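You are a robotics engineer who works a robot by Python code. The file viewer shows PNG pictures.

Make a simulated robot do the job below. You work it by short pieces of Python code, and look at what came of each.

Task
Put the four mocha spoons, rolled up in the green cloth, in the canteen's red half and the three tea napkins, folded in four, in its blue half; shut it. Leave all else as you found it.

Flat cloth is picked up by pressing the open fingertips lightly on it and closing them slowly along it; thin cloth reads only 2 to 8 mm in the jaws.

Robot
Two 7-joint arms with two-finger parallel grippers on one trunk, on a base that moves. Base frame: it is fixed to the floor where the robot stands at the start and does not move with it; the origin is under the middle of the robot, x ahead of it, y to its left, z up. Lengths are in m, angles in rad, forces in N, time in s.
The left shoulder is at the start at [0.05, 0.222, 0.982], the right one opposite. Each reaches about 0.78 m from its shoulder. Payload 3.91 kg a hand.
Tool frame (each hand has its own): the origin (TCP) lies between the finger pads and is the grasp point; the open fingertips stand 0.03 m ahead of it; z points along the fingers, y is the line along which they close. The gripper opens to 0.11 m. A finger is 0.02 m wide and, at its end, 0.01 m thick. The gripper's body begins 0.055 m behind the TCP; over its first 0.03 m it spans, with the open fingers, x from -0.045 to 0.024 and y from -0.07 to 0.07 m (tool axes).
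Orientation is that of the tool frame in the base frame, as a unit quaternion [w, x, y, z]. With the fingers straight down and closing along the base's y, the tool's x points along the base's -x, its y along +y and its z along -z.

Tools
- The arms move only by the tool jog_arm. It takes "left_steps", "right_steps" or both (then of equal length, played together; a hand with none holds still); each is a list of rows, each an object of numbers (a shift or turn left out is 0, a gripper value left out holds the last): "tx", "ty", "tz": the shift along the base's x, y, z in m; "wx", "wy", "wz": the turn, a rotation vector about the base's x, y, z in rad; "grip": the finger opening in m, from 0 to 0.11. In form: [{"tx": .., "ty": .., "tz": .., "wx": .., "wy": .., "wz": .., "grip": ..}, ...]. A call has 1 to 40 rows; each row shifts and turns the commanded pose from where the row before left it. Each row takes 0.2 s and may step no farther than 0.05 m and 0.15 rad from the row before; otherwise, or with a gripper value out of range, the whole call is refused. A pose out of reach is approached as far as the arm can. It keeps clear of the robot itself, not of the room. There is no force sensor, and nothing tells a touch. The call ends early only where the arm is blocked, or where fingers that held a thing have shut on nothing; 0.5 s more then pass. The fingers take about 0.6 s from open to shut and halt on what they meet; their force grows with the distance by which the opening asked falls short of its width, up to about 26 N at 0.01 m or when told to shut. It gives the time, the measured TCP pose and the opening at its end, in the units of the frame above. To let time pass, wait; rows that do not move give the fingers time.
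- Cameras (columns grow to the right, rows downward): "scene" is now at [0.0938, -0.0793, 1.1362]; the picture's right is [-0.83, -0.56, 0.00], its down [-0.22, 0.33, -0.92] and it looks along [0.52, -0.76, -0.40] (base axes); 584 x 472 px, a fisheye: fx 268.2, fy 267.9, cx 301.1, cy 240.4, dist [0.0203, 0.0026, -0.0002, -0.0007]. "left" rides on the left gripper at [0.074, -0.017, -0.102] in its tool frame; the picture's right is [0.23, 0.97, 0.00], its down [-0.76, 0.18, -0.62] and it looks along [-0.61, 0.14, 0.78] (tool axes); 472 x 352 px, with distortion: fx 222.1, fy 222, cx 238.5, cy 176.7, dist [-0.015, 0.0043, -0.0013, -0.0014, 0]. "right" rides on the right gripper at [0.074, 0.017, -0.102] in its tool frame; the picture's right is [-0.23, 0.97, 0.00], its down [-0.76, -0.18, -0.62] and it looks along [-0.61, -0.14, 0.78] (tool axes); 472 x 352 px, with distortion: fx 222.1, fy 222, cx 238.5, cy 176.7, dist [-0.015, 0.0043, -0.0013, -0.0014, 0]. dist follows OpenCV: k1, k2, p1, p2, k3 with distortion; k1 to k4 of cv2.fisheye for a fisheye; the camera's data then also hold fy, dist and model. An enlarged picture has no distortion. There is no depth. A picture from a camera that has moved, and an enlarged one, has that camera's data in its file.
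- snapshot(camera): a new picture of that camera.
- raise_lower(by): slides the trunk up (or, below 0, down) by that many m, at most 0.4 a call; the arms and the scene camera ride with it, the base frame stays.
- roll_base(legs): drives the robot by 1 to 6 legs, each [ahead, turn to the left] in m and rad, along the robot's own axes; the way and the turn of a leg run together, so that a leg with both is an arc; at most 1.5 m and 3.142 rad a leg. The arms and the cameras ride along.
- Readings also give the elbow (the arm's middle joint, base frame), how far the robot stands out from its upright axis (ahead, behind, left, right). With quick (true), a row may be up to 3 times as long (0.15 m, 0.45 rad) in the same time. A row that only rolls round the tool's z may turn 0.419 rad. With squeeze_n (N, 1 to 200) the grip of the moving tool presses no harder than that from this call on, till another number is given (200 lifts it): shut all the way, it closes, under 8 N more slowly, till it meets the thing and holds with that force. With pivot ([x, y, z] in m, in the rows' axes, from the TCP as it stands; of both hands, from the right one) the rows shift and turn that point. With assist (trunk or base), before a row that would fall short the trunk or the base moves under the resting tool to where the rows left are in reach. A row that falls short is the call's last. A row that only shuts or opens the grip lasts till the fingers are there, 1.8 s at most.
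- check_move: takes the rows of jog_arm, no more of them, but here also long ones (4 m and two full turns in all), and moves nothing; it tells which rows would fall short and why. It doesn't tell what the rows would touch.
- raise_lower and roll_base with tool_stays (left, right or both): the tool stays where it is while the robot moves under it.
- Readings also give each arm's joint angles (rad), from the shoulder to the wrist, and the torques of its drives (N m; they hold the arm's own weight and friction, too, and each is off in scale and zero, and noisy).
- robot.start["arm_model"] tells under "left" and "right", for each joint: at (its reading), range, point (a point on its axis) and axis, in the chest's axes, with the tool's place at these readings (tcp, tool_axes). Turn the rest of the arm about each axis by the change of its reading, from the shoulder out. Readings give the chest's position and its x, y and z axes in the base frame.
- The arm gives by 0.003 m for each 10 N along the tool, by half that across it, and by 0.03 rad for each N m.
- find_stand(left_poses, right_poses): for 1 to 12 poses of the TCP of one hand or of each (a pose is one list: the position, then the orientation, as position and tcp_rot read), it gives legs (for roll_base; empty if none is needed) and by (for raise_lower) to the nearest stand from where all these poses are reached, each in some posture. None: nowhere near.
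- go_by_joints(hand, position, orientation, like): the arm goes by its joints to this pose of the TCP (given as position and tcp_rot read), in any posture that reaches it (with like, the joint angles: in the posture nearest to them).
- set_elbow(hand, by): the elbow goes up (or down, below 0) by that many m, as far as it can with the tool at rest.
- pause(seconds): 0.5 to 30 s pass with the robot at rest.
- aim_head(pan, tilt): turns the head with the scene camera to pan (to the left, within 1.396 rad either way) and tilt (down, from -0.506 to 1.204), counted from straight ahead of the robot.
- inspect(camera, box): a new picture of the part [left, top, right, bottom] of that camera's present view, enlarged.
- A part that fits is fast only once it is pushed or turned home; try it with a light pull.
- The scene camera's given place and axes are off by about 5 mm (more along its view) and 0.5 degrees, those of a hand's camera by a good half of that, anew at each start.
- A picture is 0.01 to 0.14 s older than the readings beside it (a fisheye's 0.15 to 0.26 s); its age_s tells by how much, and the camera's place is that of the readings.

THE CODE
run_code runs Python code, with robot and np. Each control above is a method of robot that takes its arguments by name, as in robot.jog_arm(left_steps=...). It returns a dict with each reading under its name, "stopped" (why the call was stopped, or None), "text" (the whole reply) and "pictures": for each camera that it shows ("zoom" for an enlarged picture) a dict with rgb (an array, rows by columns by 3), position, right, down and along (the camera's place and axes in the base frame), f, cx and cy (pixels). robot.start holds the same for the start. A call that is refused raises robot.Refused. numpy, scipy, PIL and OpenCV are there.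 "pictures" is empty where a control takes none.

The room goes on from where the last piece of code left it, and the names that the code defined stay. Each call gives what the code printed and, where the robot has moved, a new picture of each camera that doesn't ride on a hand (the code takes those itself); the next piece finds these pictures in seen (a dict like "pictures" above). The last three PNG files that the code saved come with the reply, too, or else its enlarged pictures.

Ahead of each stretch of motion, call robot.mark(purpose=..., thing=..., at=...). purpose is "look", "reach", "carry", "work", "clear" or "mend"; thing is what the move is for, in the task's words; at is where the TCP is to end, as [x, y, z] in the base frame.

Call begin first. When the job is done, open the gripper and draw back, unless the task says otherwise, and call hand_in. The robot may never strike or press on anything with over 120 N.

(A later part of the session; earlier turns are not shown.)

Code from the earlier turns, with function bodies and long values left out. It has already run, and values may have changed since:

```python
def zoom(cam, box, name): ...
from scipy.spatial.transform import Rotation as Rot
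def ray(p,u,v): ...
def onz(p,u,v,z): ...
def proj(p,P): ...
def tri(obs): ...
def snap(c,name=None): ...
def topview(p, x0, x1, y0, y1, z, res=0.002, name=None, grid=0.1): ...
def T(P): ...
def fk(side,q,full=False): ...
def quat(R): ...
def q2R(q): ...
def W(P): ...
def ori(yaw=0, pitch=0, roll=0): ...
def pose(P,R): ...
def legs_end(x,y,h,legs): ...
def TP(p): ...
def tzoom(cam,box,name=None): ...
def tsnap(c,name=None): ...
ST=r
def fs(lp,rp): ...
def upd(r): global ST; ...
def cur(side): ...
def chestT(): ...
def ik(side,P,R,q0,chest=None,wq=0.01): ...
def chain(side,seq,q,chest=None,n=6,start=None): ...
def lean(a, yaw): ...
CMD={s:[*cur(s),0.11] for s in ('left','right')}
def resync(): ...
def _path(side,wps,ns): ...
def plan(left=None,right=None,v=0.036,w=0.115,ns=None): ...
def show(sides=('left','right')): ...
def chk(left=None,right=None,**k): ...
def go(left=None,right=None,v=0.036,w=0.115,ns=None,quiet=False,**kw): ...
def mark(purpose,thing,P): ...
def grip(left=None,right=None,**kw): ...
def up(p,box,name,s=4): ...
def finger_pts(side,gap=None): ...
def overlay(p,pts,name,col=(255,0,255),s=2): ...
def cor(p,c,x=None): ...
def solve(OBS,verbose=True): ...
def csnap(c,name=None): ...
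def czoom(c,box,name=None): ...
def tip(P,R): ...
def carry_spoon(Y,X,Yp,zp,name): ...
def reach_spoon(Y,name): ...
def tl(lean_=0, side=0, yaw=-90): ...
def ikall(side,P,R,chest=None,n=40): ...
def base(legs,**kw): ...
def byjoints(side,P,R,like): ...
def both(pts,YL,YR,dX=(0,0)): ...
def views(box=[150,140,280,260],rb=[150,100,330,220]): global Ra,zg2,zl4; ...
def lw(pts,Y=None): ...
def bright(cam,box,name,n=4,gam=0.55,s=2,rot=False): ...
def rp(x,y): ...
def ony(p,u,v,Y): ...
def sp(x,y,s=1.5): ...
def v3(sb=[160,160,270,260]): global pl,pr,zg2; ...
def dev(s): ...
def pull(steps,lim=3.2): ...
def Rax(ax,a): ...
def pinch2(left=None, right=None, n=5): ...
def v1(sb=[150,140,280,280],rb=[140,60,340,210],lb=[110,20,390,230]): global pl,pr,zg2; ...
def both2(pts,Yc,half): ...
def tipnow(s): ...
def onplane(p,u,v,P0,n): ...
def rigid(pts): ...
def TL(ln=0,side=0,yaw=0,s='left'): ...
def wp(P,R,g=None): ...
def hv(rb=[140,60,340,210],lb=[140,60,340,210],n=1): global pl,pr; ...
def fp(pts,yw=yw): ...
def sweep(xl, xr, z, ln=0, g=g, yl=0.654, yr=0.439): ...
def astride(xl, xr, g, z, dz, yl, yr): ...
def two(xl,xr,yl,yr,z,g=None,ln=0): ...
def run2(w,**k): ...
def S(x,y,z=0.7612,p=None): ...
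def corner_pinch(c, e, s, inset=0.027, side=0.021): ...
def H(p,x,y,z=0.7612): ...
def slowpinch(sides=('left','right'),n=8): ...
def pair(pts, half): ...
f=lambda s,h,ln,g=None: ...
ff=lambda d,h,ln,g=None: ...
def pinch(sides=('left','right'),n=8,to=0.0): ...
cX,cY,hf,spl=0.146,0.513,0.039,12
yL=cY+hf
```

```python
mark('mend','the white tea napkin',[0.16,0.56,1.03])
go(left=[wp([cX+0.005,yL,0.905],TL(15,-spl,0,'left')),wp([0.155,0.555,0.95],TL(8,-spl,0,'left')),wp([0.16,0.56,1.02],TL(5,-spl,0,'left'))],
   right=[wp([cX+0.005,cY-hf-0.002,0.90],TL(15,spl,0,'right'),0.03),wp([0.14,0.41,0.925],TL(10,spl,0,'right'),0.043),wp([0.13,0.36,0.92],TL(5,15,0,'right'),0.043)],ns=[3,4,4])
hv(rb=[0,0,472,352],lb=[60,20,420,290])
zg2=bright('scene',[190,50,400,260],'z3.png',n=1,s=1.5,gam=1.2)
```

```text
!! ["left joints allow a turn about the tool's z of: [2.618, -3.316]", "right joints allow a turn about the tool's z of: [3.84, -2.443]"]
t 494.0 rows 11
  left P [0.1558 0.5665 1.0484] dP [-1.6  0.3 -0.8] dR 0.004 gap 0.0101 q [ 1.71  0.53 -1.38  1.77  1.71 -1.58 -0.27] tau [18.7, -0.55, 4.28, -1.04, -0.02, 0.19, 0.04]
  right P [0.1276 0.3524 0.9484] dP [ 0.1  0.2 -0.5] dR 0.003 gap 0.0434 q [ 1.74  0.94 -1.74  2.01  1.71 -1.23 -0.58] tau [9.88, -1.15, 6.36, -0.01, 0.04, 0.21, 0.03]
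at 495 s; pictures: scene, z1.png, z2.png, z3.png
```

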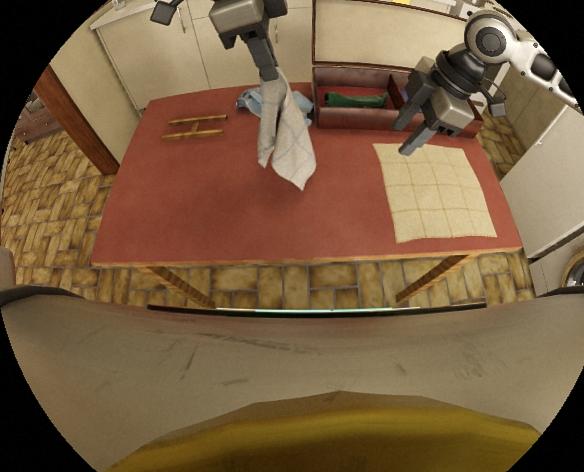

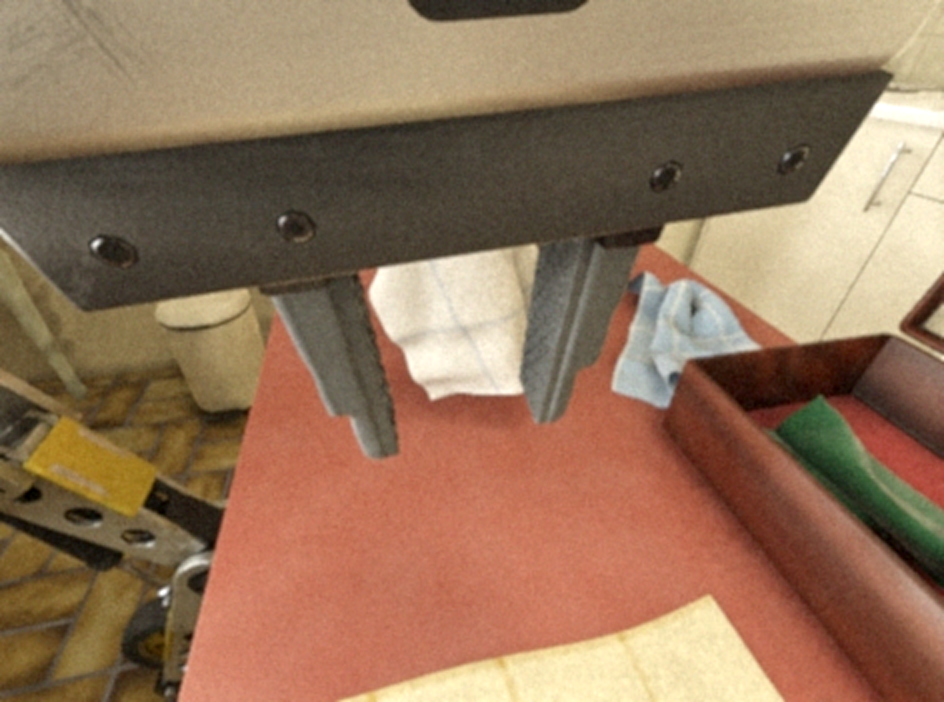

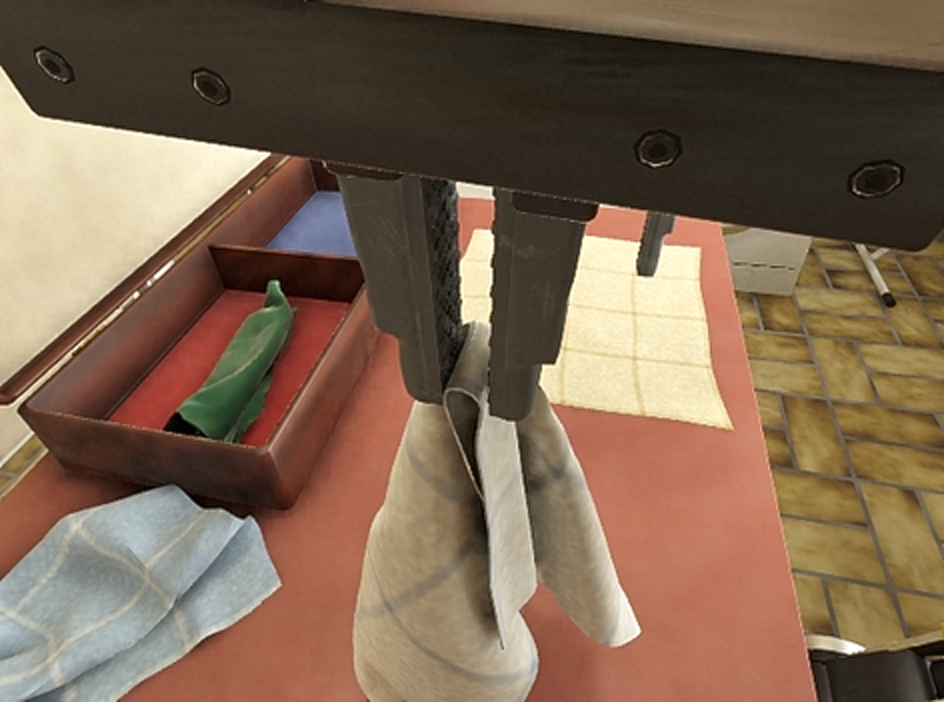

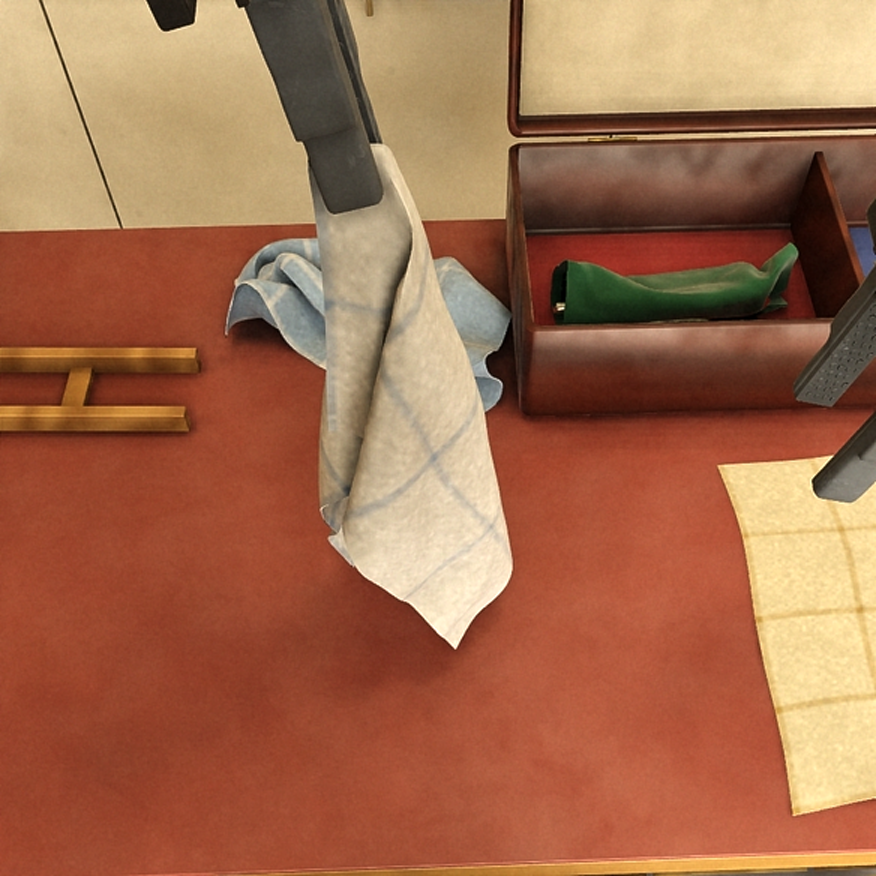

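```python
go(left=[wp([0.158,0.61,0.985],TL(3,-10,0,'left')),wp([0.155,0.70,0.90],TL(0,-10,0,'left')),wp([0.15,0.805,0.795],TL(0,-10,0,'left'))],ns=[3,4,5],quiet=True)
go(left=[wp([0.15,0.807,0.797],TL(0,-10,0,'left'),0.035),wp([0.15,0.77,0.86],TL(0,-8,-10,'left'),0.043)],ns=[2,3])
zg2=bright('scene',[170,110,360,270],'z3.png',n=2,s=1.5,gam=1.3)
pr=bright('right',[60,20,420,290],'z1.png',rot=True,n=1,gam=1.2)
```

```text
!! ["left joints allow a turn about the tool's z of: [2.094, -3.84]"]
  !! ["left joints allow a turn about the tool's z of: [1.92, -3.84]"]
t 502.1 rows 5
  left P [0.1498 0.7749 0.8896] dP [-0.9  0.8 -0.1] dR 0.005 gap 0.043 q [ 1.42  1.09 -1.54  1.87  1.59 -1.41 -0.94] tau [13.52, 0.47, 4.45, 0.09, 0.18, 0.16, 0.09]
at 502 s; pictures: scene, z3.png, z1.png
```

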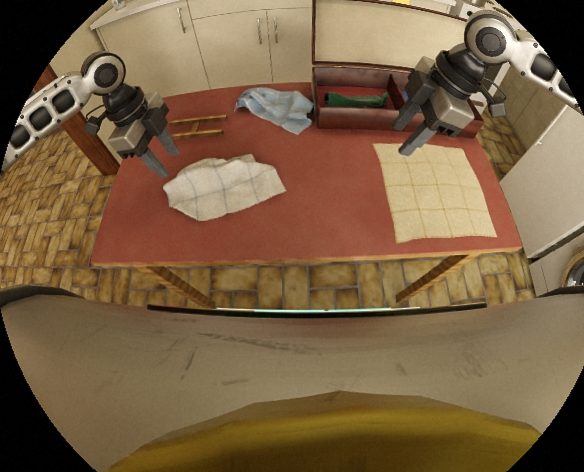

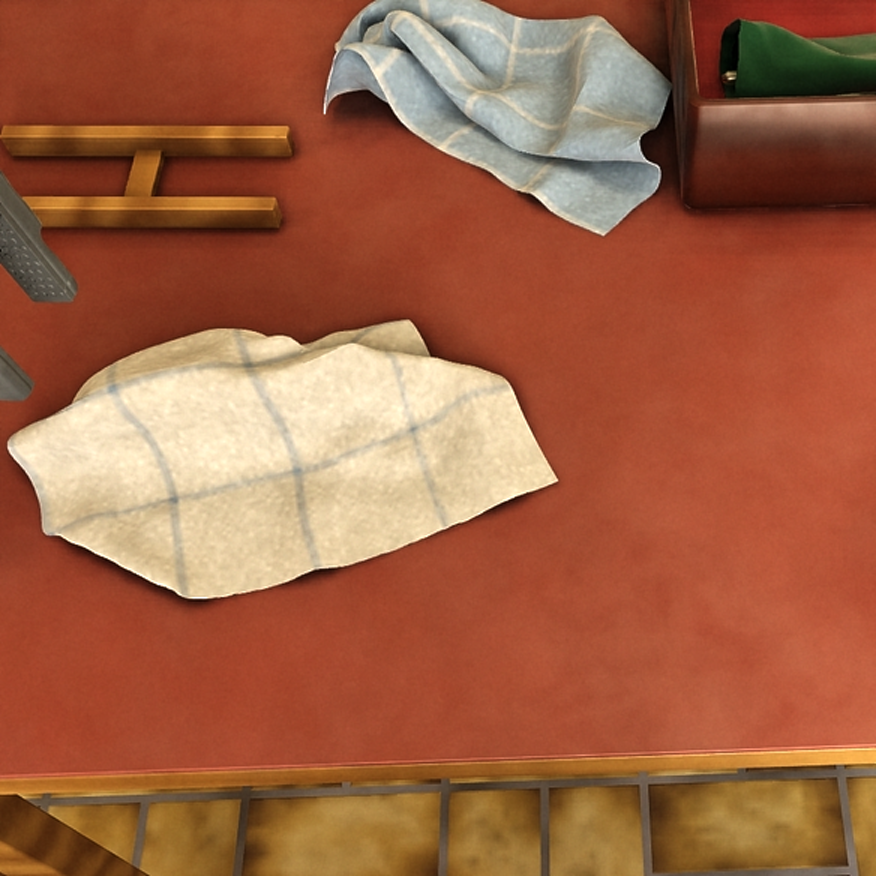

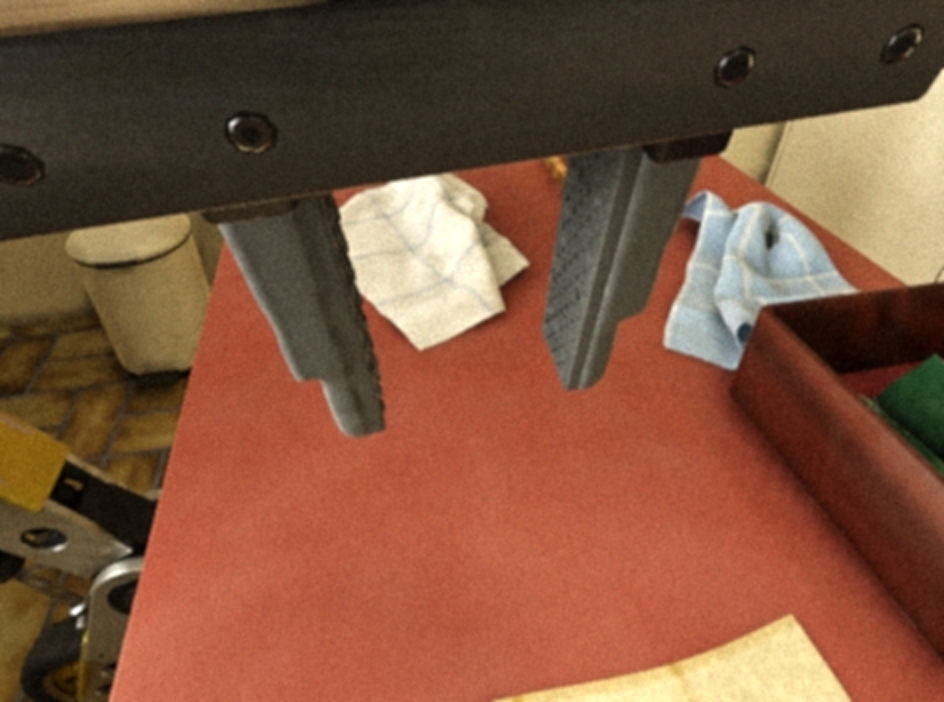

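```python
A=S(557,482); print(A,S(505,380,0.764),S(445,527),S(410,320),S(430,355),S(310,343))
pR,nA=corner_pinch(A,S(520,410,0.762),S(445,527),side=0.02); phR=nA-180 if nA>0 else nA+180
print(pR,nA,phR)
Rr=TL(0,0,phR,'right')
a=dict(right=[wp([0.125,0.47,0.86],TL(2,5,phR/2,'right'),0.043),wp(pR+[0,0,0.014],Rr,0.043)])
r=chk(**a)
if 'every row' in r['text']:
    mark('mend','the white tea napkin',pR+[0,0,0.03])
    go(**a,ns=[6,6]); pr=bright('right',[100,40,380,250],'z1.png',rot=True,n=1,gam=1.0)
```

```text
[0.1365 0.5524 0.7612] [0.2002 0.5794 0.764 ] [0.1115 0.6084 0.7612] [0.2457 0.6324 0.7612] [0.2209 0.6204 0.7612] [0.2313 0.6861 0.7612]
[0.1445 0.585  0.7595] 112.83280946750307 -67.16719053249693
12 rows: every row is in reach
  !! ["right joints allow a turn about the tool's z of: [2.094, -3.84]"]
t 505.0 rows 12
  right P [0.1434 0.5854 0.8031] dP [-1.1  0.4 -0.4] dR 0.004 gap 0.0434 q [ 1.45 -0.04 -1.87  1.3   1.52 -1.26  0.93] tau [11.97, -1.28, 5.67, 0.27, -0.11, 0.16, -0.05]
at 505 s; pictures: scene, z1.png
```

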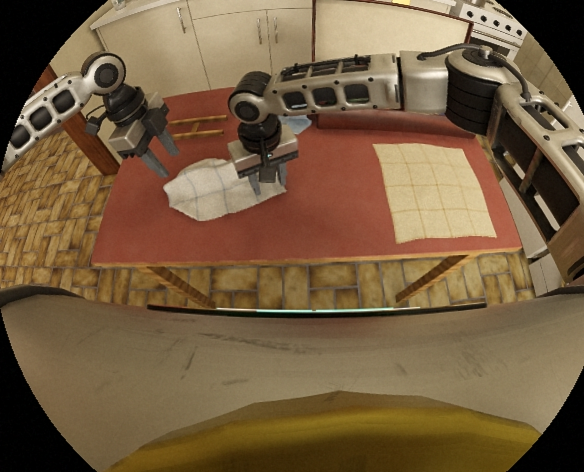

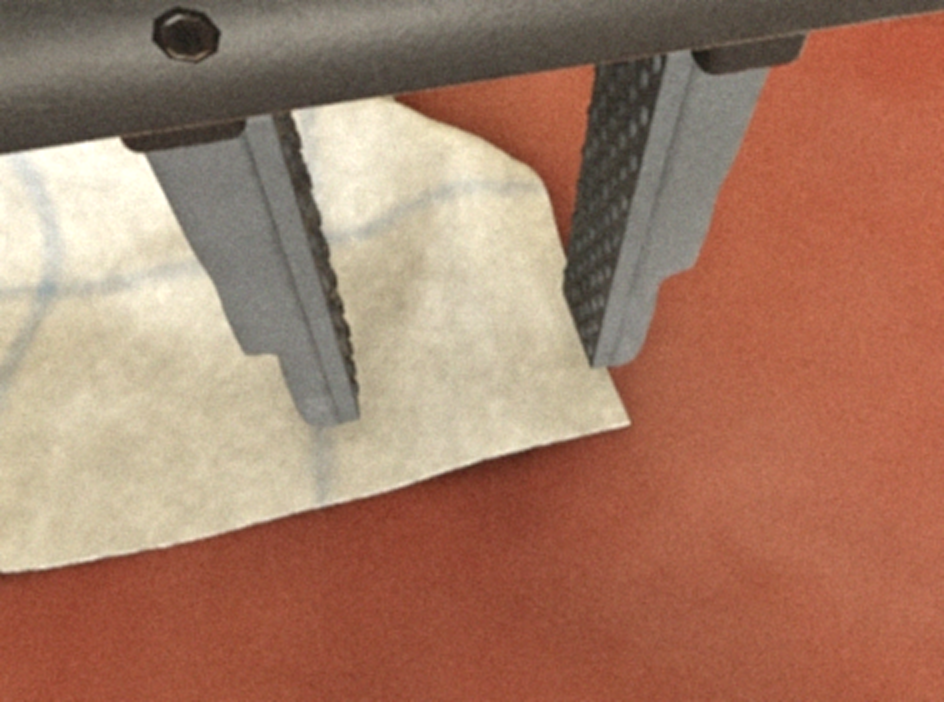

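```python
def pinch(sides=('left','right'),n=7,d=None):
    a={}
    for s in sides:
        P,R,_=CMD[s]; v=np.array(d[s]) if d else R[:,1]*[1,1,0]*0.006*np.sign(R[0,1]+1e-3*R[1,1])
        a[s]=[(P+v*0.75,None,0.012),(P+v,None,0.0)]
    t0=ST['t']; go(**a,ns=[n,2],quiet=True); t1=ST['t']; r=grip(**{s:0.0 for s in sides}); print('pinch times',t0,t1,ST['t']); return r
pR,nA=corner_pinch(H(pr,630,424,0.762),H(pr,565,290,0.762),H(pr,320,507),side=0.019); print(pR,nA)
nv=np.array([np.cos(np.radians(nA)),np.sin(np.radians(nA)),0])
go(right=[wp(pR+[0,0,0.004],Rr),wp(pR,Rr)],ns=[2,2],quiet=True)
pinch(('right',),d={'right':nv*0.012})
if ST['right_finger_gap']>0.0008:
    go(right=[wp([0.125,0.585,0.80],TL(0,0,-72,'right')),wp([0.06,0.565,0.825],TL(0,0,-85,'right'))],ns=[3,5])
zg2=bright('scene',[170,110,360,270],'z3.png',n=2,s=1.5,gam=1.3)
pr=bright('right',[60,20,420,290],'z1.png',rot=True,n=1,gam=1.2)
```

```text
[0.1438 0.5845 0.7595] 117.70208071208536
  !! ["right joints allow a turn about the tool's z of: [2.094, -3.84]"]
  !! ["right joints allow a turn about the tool's z of: [2.094, -3.84]"]
  right P [0.138  0.5955 0.7914] dP [-0.2  0.4  1.9] dR 0.000 gap 0.0095 q [ 1.43 -0.08 -1.89  1.27  1.52 -1.24  0.94] tau [10.47, -1.49, 4.85, 0.48, 0.01, 0.23, 0.0]
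pinch times 505.9 508.7 509.0
  !! ["right joints allow a turn about the tool's z of: [1.396, -4.538]"]
t 510.9 rows 8
  right P [0.0595 0.5647 0.855 ] dP [-0.5 -0.3  0. ] dR 0.008 gap 0.0095 q [ 1.6   0.09 -1.84  1.78  1.54 -1.3   1.56] tau [11.23, 0.05, 6.31, 0.0, 0.01, 0.02, -0.06]
at 511 s; pictures: scene, z3.png, z1.png
```

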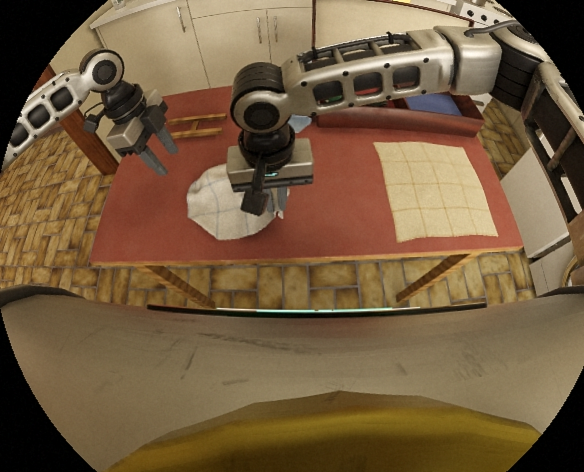

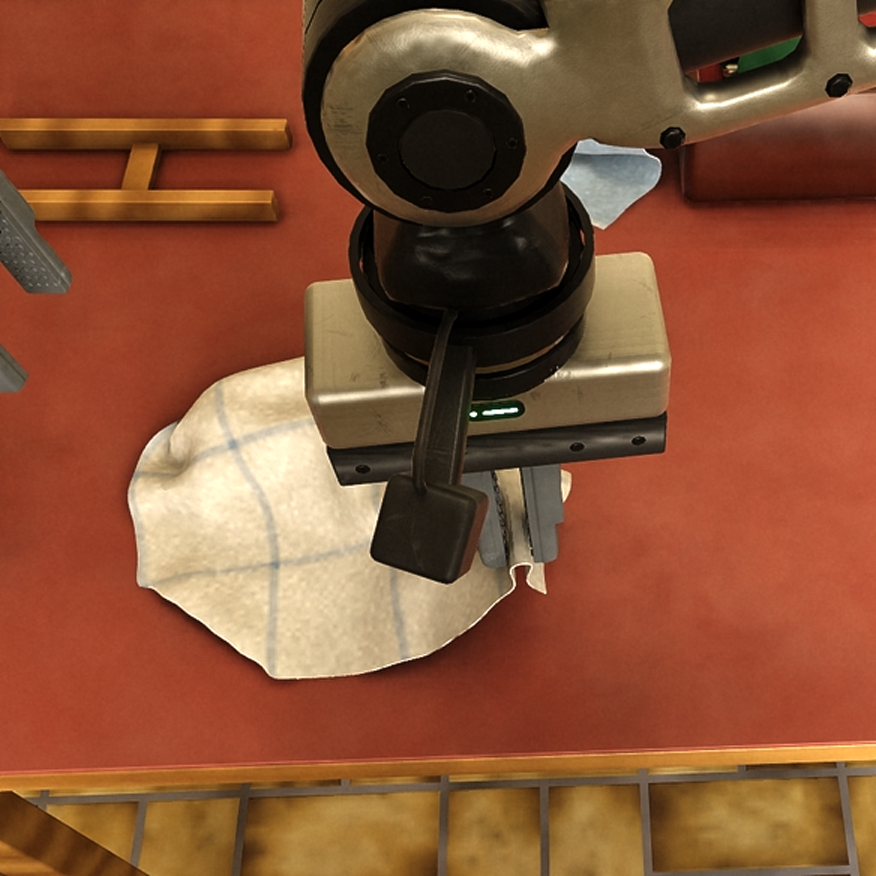

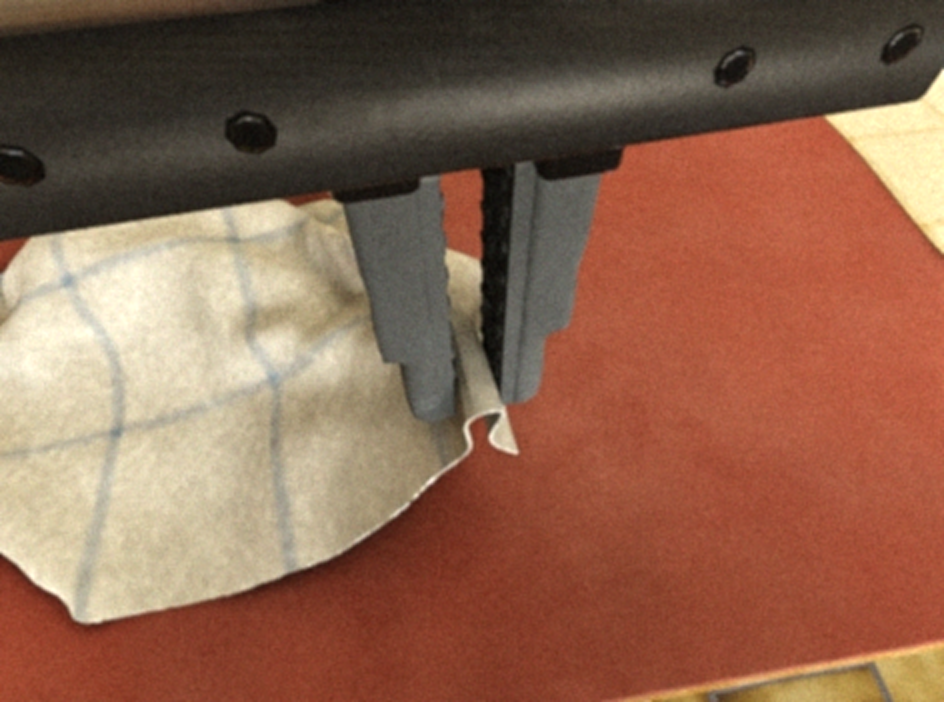

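```python
pl=bright('left',[0,0,472,352],'z2.png',rot=True,n=2,gam=1.2)
pr=bright('right',[230,150,370,255],'z1.png',rot=True,n=4,gam=1.5)
```

```text
at 511 s; pictures: z2.png, z1.png
```

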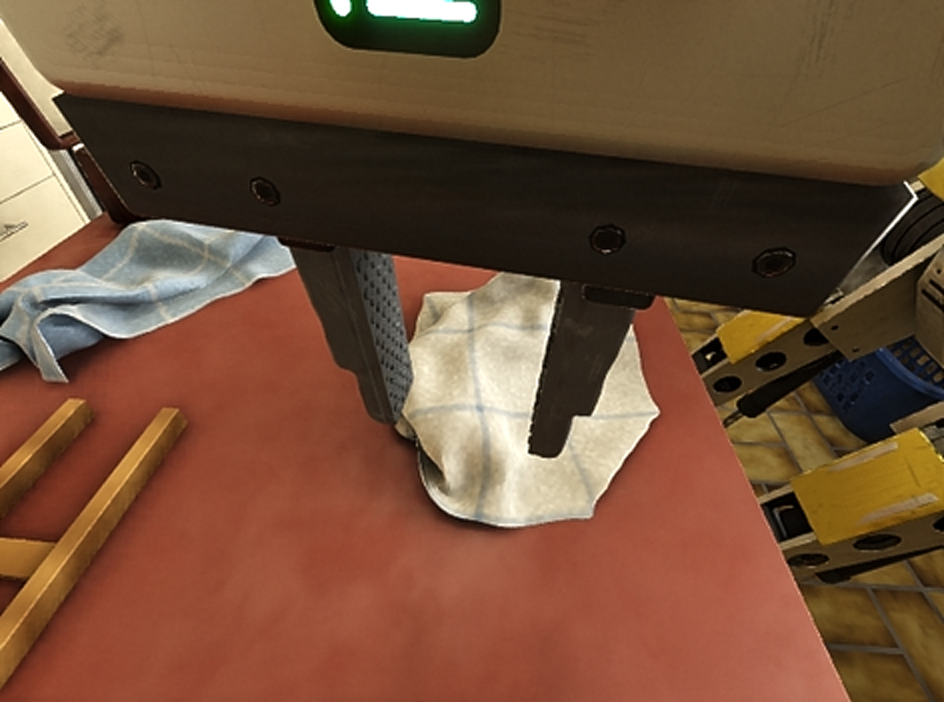

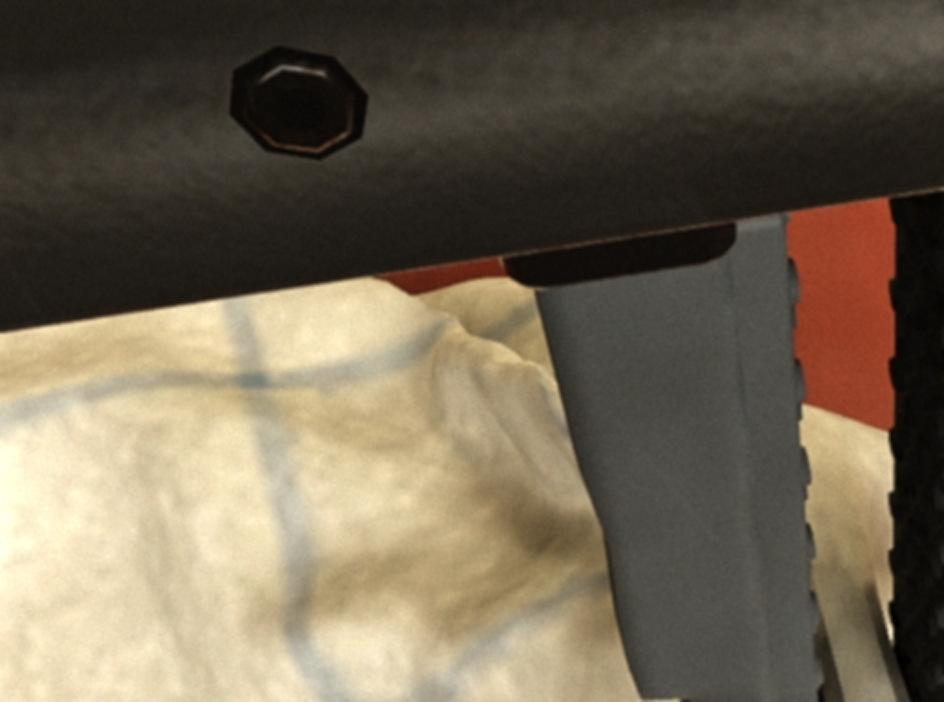

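```python
a=dict(right=[wp([0.09,0.54,0.92],TL(0,0,-75,'right')),wp([0.14,0.50,1.09],Rot.from_euler('x',15,degrees=True).as_matrix()@TL(0,0,-60,'right'))])
r=chk(**a)
if 'every row' in r['text']: go(**a,ns=[4,7])
zg2=bright('scene',[200,20,420,240],'z3.png',n=1,s=1.5,gam=1.2)
pl=bright('left',[0,0,472,352],'z2.png',rot=True,n=1,gam=1.2)
pr=bright('right',[100,0,400,225],'z1.png',rot=True,n=1,gam=1.2)
```

```text
9 rows: every row is in reach
  !! ["right joints allow a turn about the tool's z of: [2.793, -3.665]"]
t 513.6 rows 11
  right P [0.1395 0.4929 1.1194] dP [-0.5  0.6  0.4] dR 0.005 gap 0.0095 q [ 1.9   0.4  -1.39  1.57  1.98 -1.63  0.7 ] tau [12.1, -0.31, 6.1, -1.14, 0.03, 0.27, 0.04]
at 515 s; pictures: scene, z3.png, z2.png, z1.png
```

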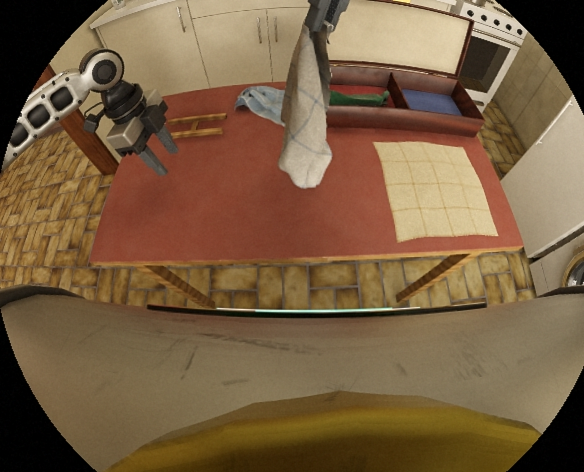

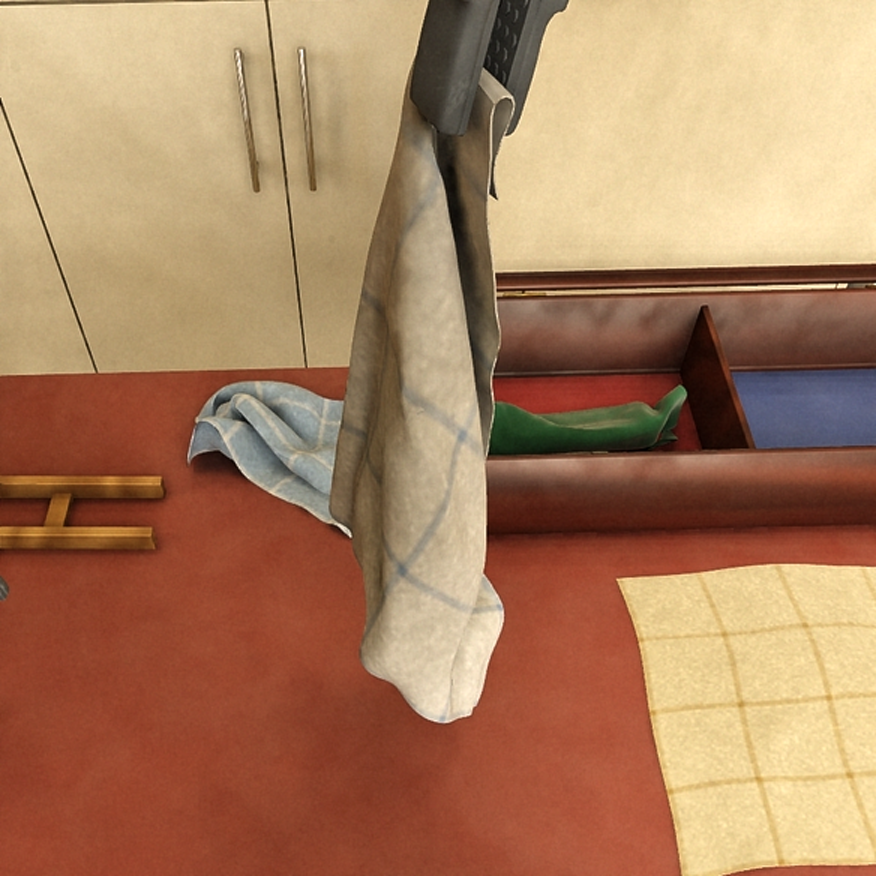

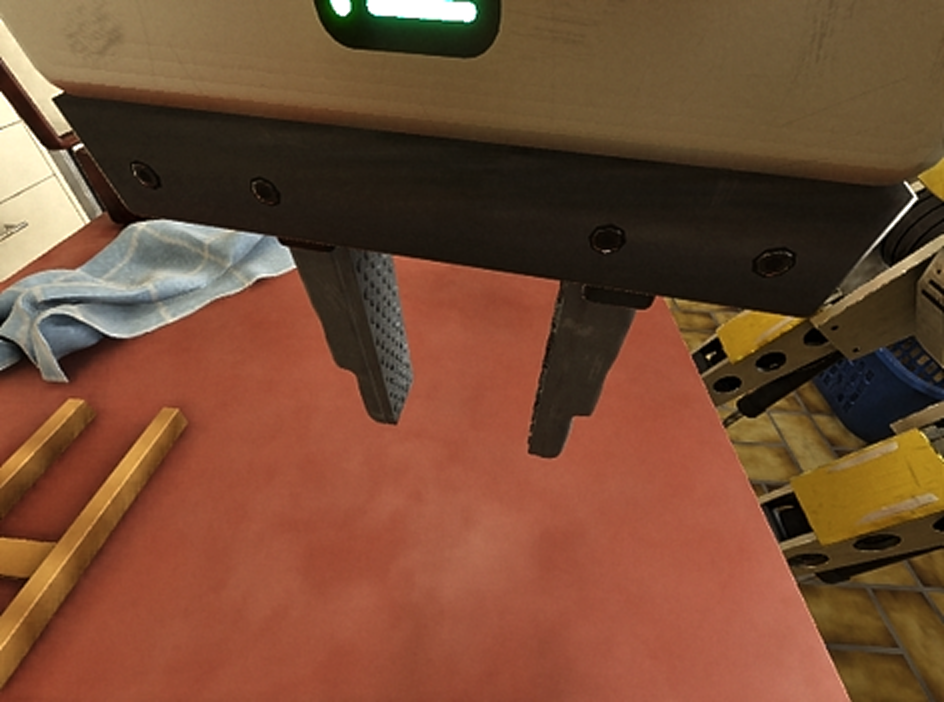

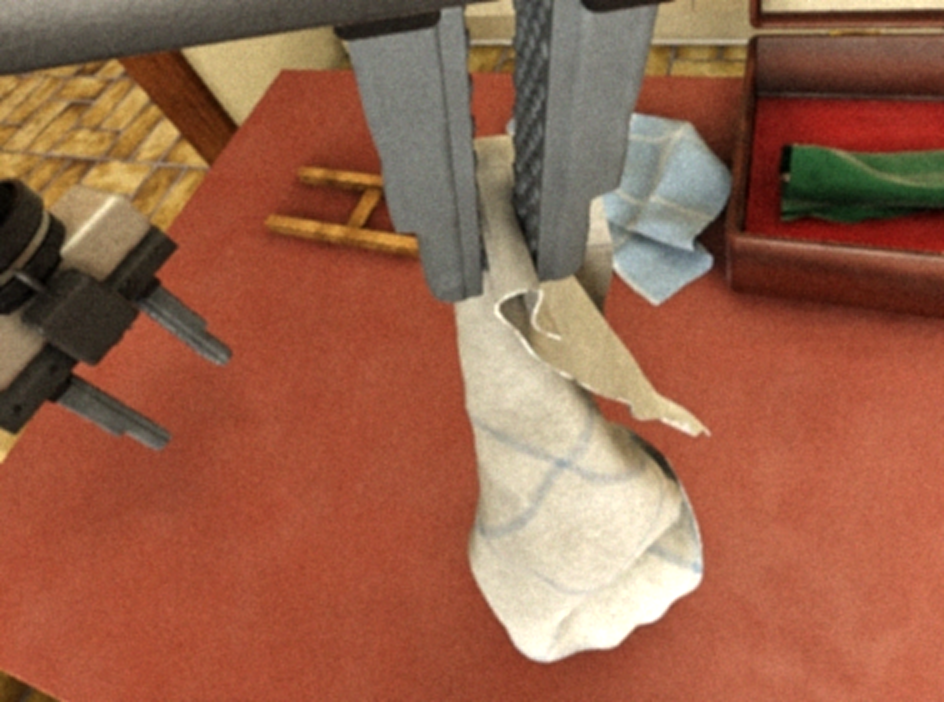

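```python
zg2=bright('scene',[255,95,355,195],'z3.png',n=4,s=1.5,gam=1.2)
pr=bright('right',[150,0,300,150],'z1.png',rot=True,n=4,gam=1.3)
```

```text
at 520 s; pictures: z3.png, z1.png
```

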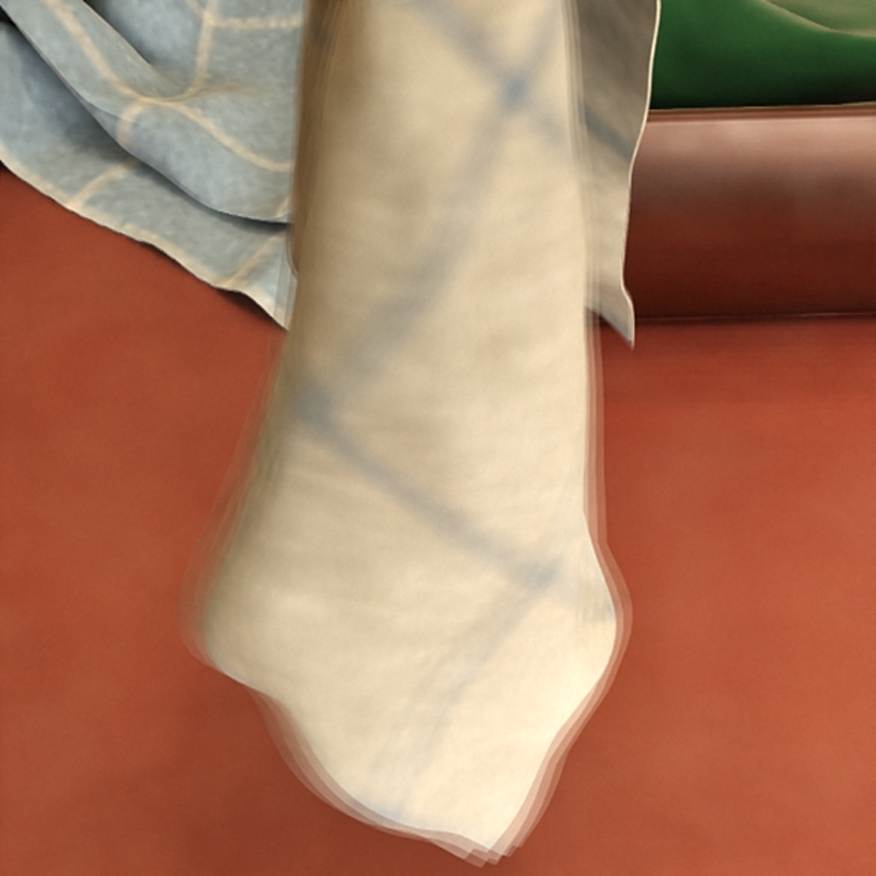

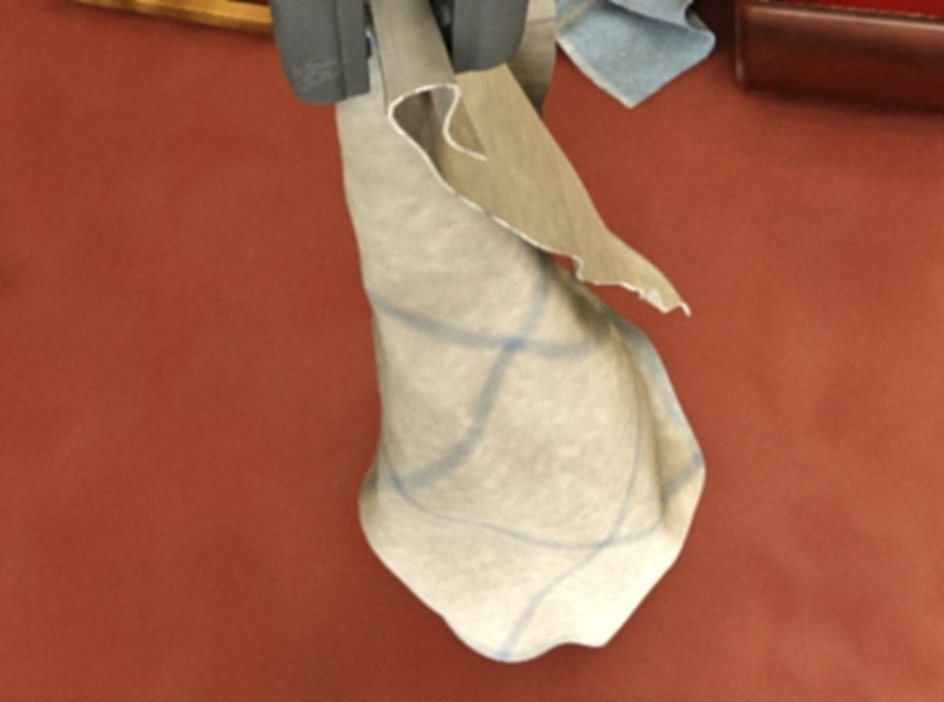

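```python
a=dict(right=[wp([0.14,0.56,1.095],Rot.from_euler('x',18,degrees=True).as_matrix()@TL(0,0,15,'right'))])
r=chk(**a)
if 'every row' in r['text']: go(**a,ns=[12])
robot.pause(seconds=1.0)
zg2=bright('scene',[180,20,380,220],'z3.png',n=1,s=1.5,gam=1.2)
pr=bright('right',[90,0,390,225],'z1.png',rot=True,n=1,gam=1.2)
```

```text
13 rows: every row is in reach
  !! ["right joints allow a turn about the tool's z of: [4.014, -2.443]"]
t 523.4 rows 13
  right P [0.1393 0.5509 1.1238] dP [-0.7  0.2  0.3] dR 0.003 gap 0.0024 q [ 1.81  0.24 -1.26  1.48  1.88 -1.64 -0.53] tau [11.66, 0.39, 6.08, -0.39, -0.04, 0.45, 0.02]
at 525 s; pictures: scene, z3.png, z1.png
```

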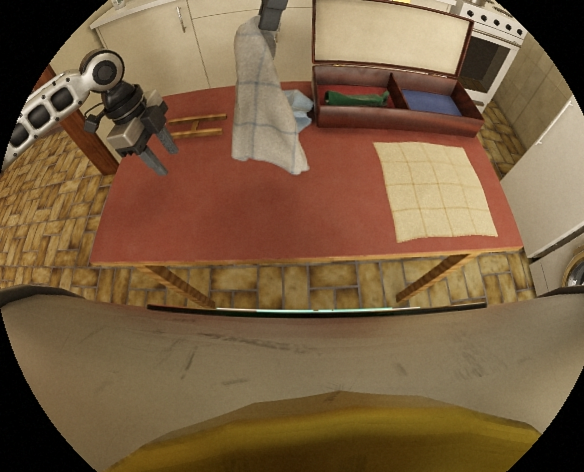

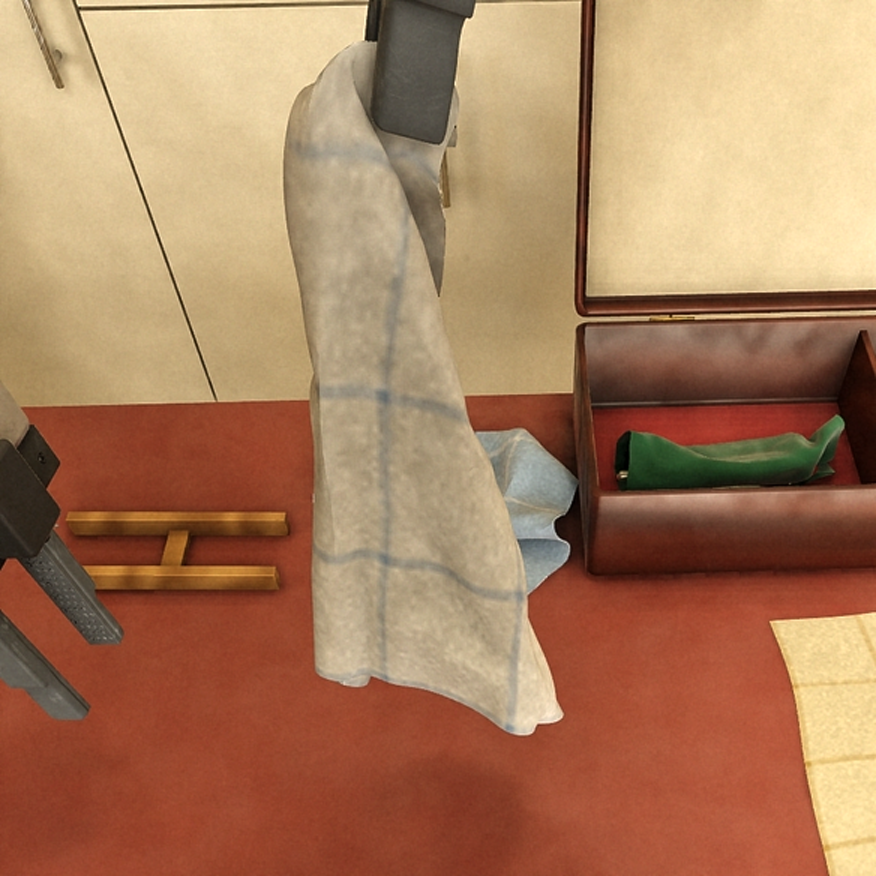

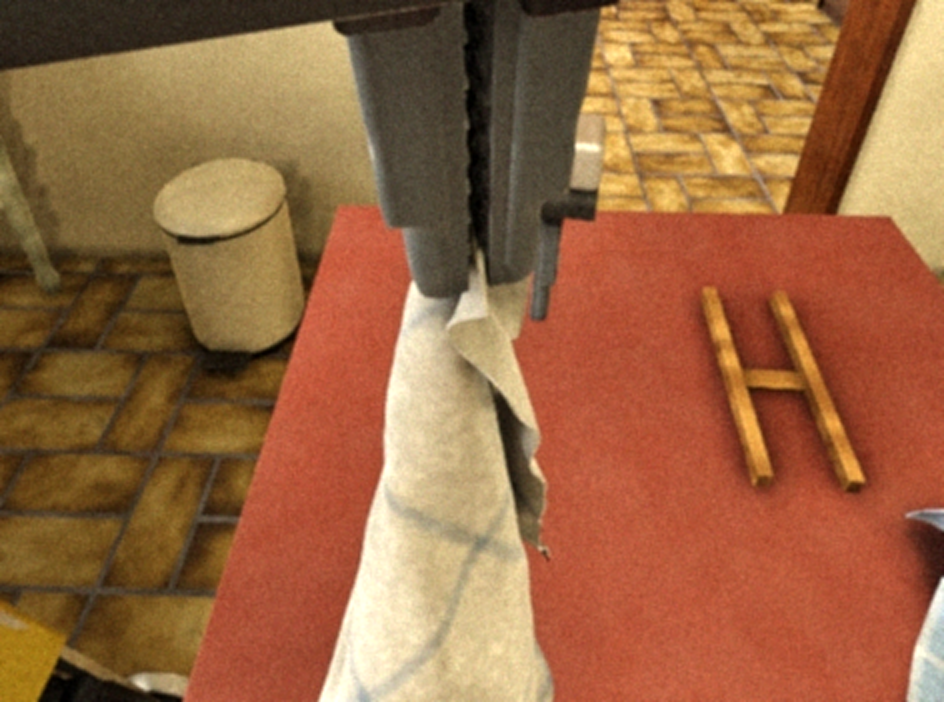

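```python
a=dict(right=[wp([0.145,0.54,1.095],Rot.from_euler('x',18,degrees=True).as_matrix()@TL(0,0,75,'right')),wp([0.15,0.52,1.095],Rot.from_euler('x',18,degrees=True).as_matrix()@TL(0,0,135,'right'))])
r=chk(**a)
if 'every row' in r['text']: go(**a,ns=[9,9])
robot.pause(seconds=1.0)
zg2=bright('scene',[200,20,400,220],'z3.png',n=1,s=1.5,gam=1.2)
pr=bright('right',[90,0,390,225],'z1.png',rot=True,n=1,gam=1.2)
```

```text
20 rows: every row is in reach
  !! ["right joints allow a turn about the tool's z of: [6.109, -0.349]"]
t 528.8 rows 19
  right P [0.1495 0.5112 1.1236] dP [-0.5  0.5  0.1] dR 0.002 gap 0.0024 q [ 1.69  0.29 -1.09  1.51  1.77 -1.79 -2.66] tau [12.06, 0.45, 5.96, -0.19, 0.03, 0.39, -0.01]
at 530 s; pictures: scene, z3.png, z1.png
```

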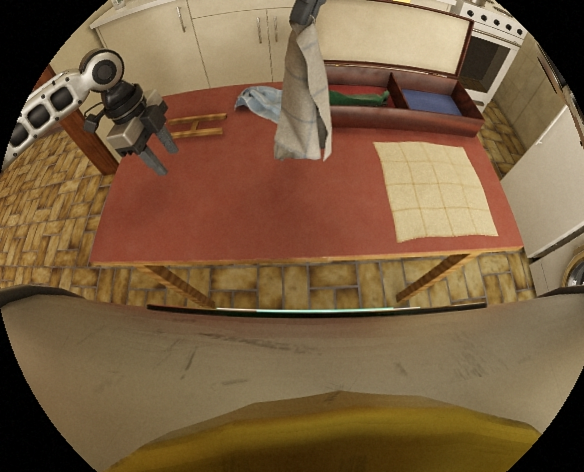

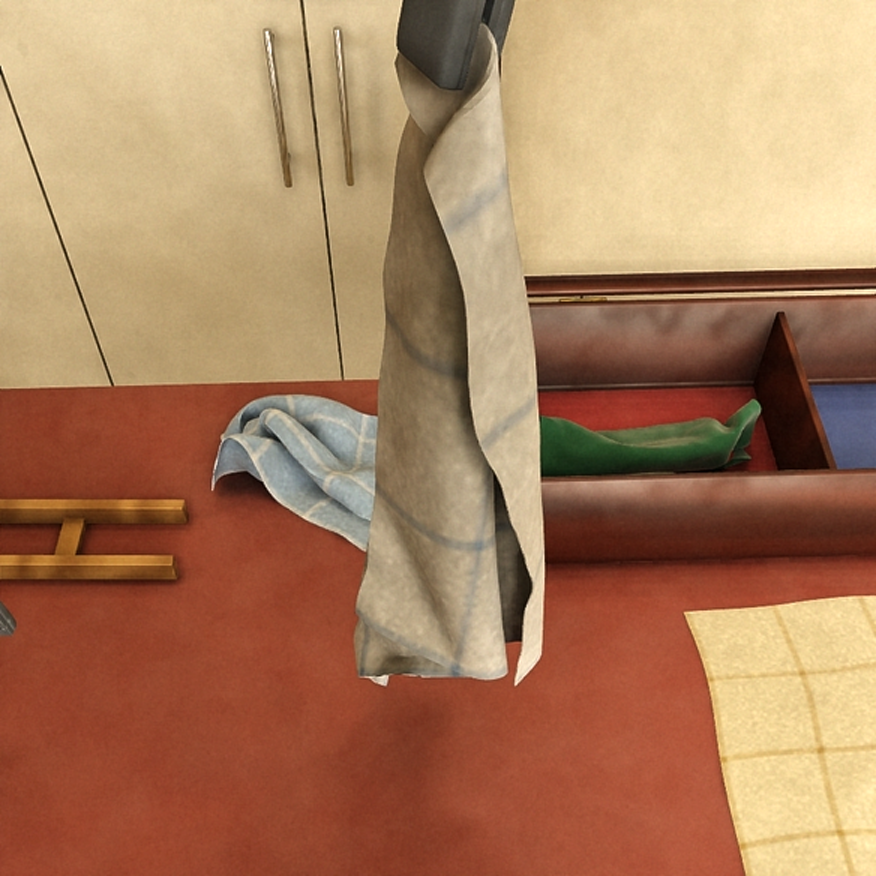

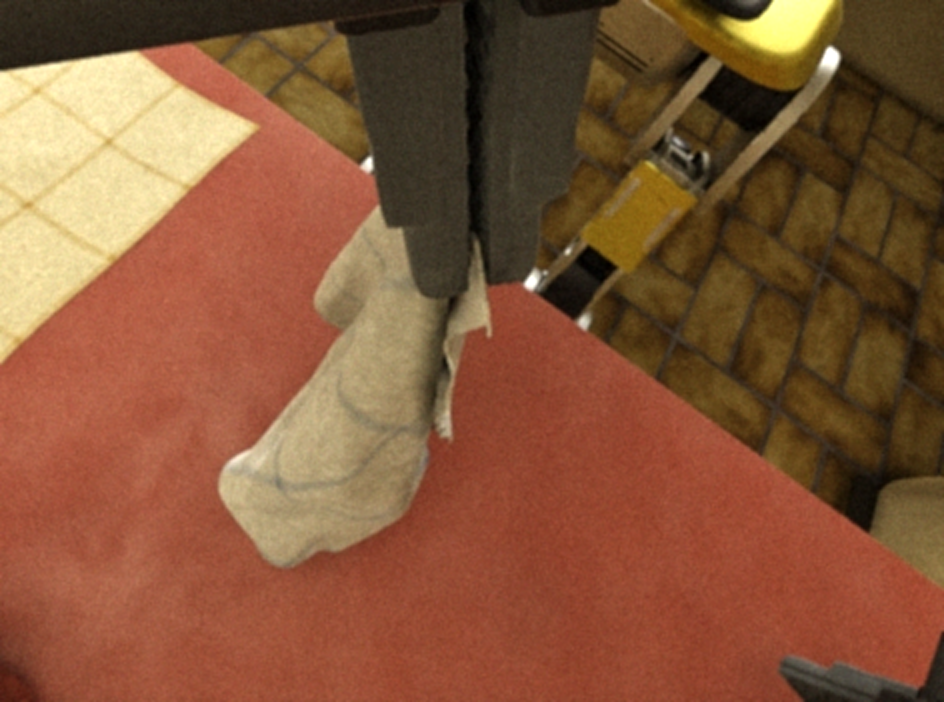

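```python
def RX(d): return Rot.from_euler('x',d,degrees=True).as_matrix()
Rh=TL(0,-75,0,'left')
a=dict(right=[wp([0.15,0.51,1.10],RX(18)@TL(0,0,95,'right')),wp([0.15,0.50,1.105],RX(18)@TL(0,0,50,'right'))],
       left=[wp([0.145,0.71,0.885],TL(0,-42,-5,'left'),0.04),wp([0.14,0.64,0.895],Rh,0.036)])
r=chk(**a)
if 'every row' in r['text']:
    mark('mend','the white tea napkin',[0.14,0.56,0.89])
    go(**a,ns=[7,7]); robot.pause(seconds=1.0)
    zg2=bright('scene',[210,30,380,200],'z3.png',n=1,s=1.5,gam=1.2)
    pl=bright('left',[90,0,390,225],'z2.png',n=1,gam=1.0)
```

```text
15 rows: every row is in reach
  !! ["left joints allow a turn about the tool's z of: [1.745, -4.712]", "right joints allow a turn about the tool's z of: [4.712, -1.745]"]
t 533.7 rows 15
  left P [0.1391 0.6696 0.9022] dP [-0.9  0.6 -0.6] dR 0.005 gap 0.0371 q [ 0.83  1.12 -1.19  1.74  2.64 -0.9  -1.68] tau [12.73, 3.34, 4.03, 1.02, 0.79, -0.27, 0.03]
  right P [0.1493 0.4912 1.1335] dP [-0.7  0.5 -0. ] dR 0.005 gap 0.0024 q [ 1.76  0.38 -1.18  1.53  1.87 -1.74 -1.22] tau [11.78, 0.48, 5.8, -0.22, 0.0, 0.41, -0.04]
at 535 s; pictures: scene, z3.png, z2.png
```

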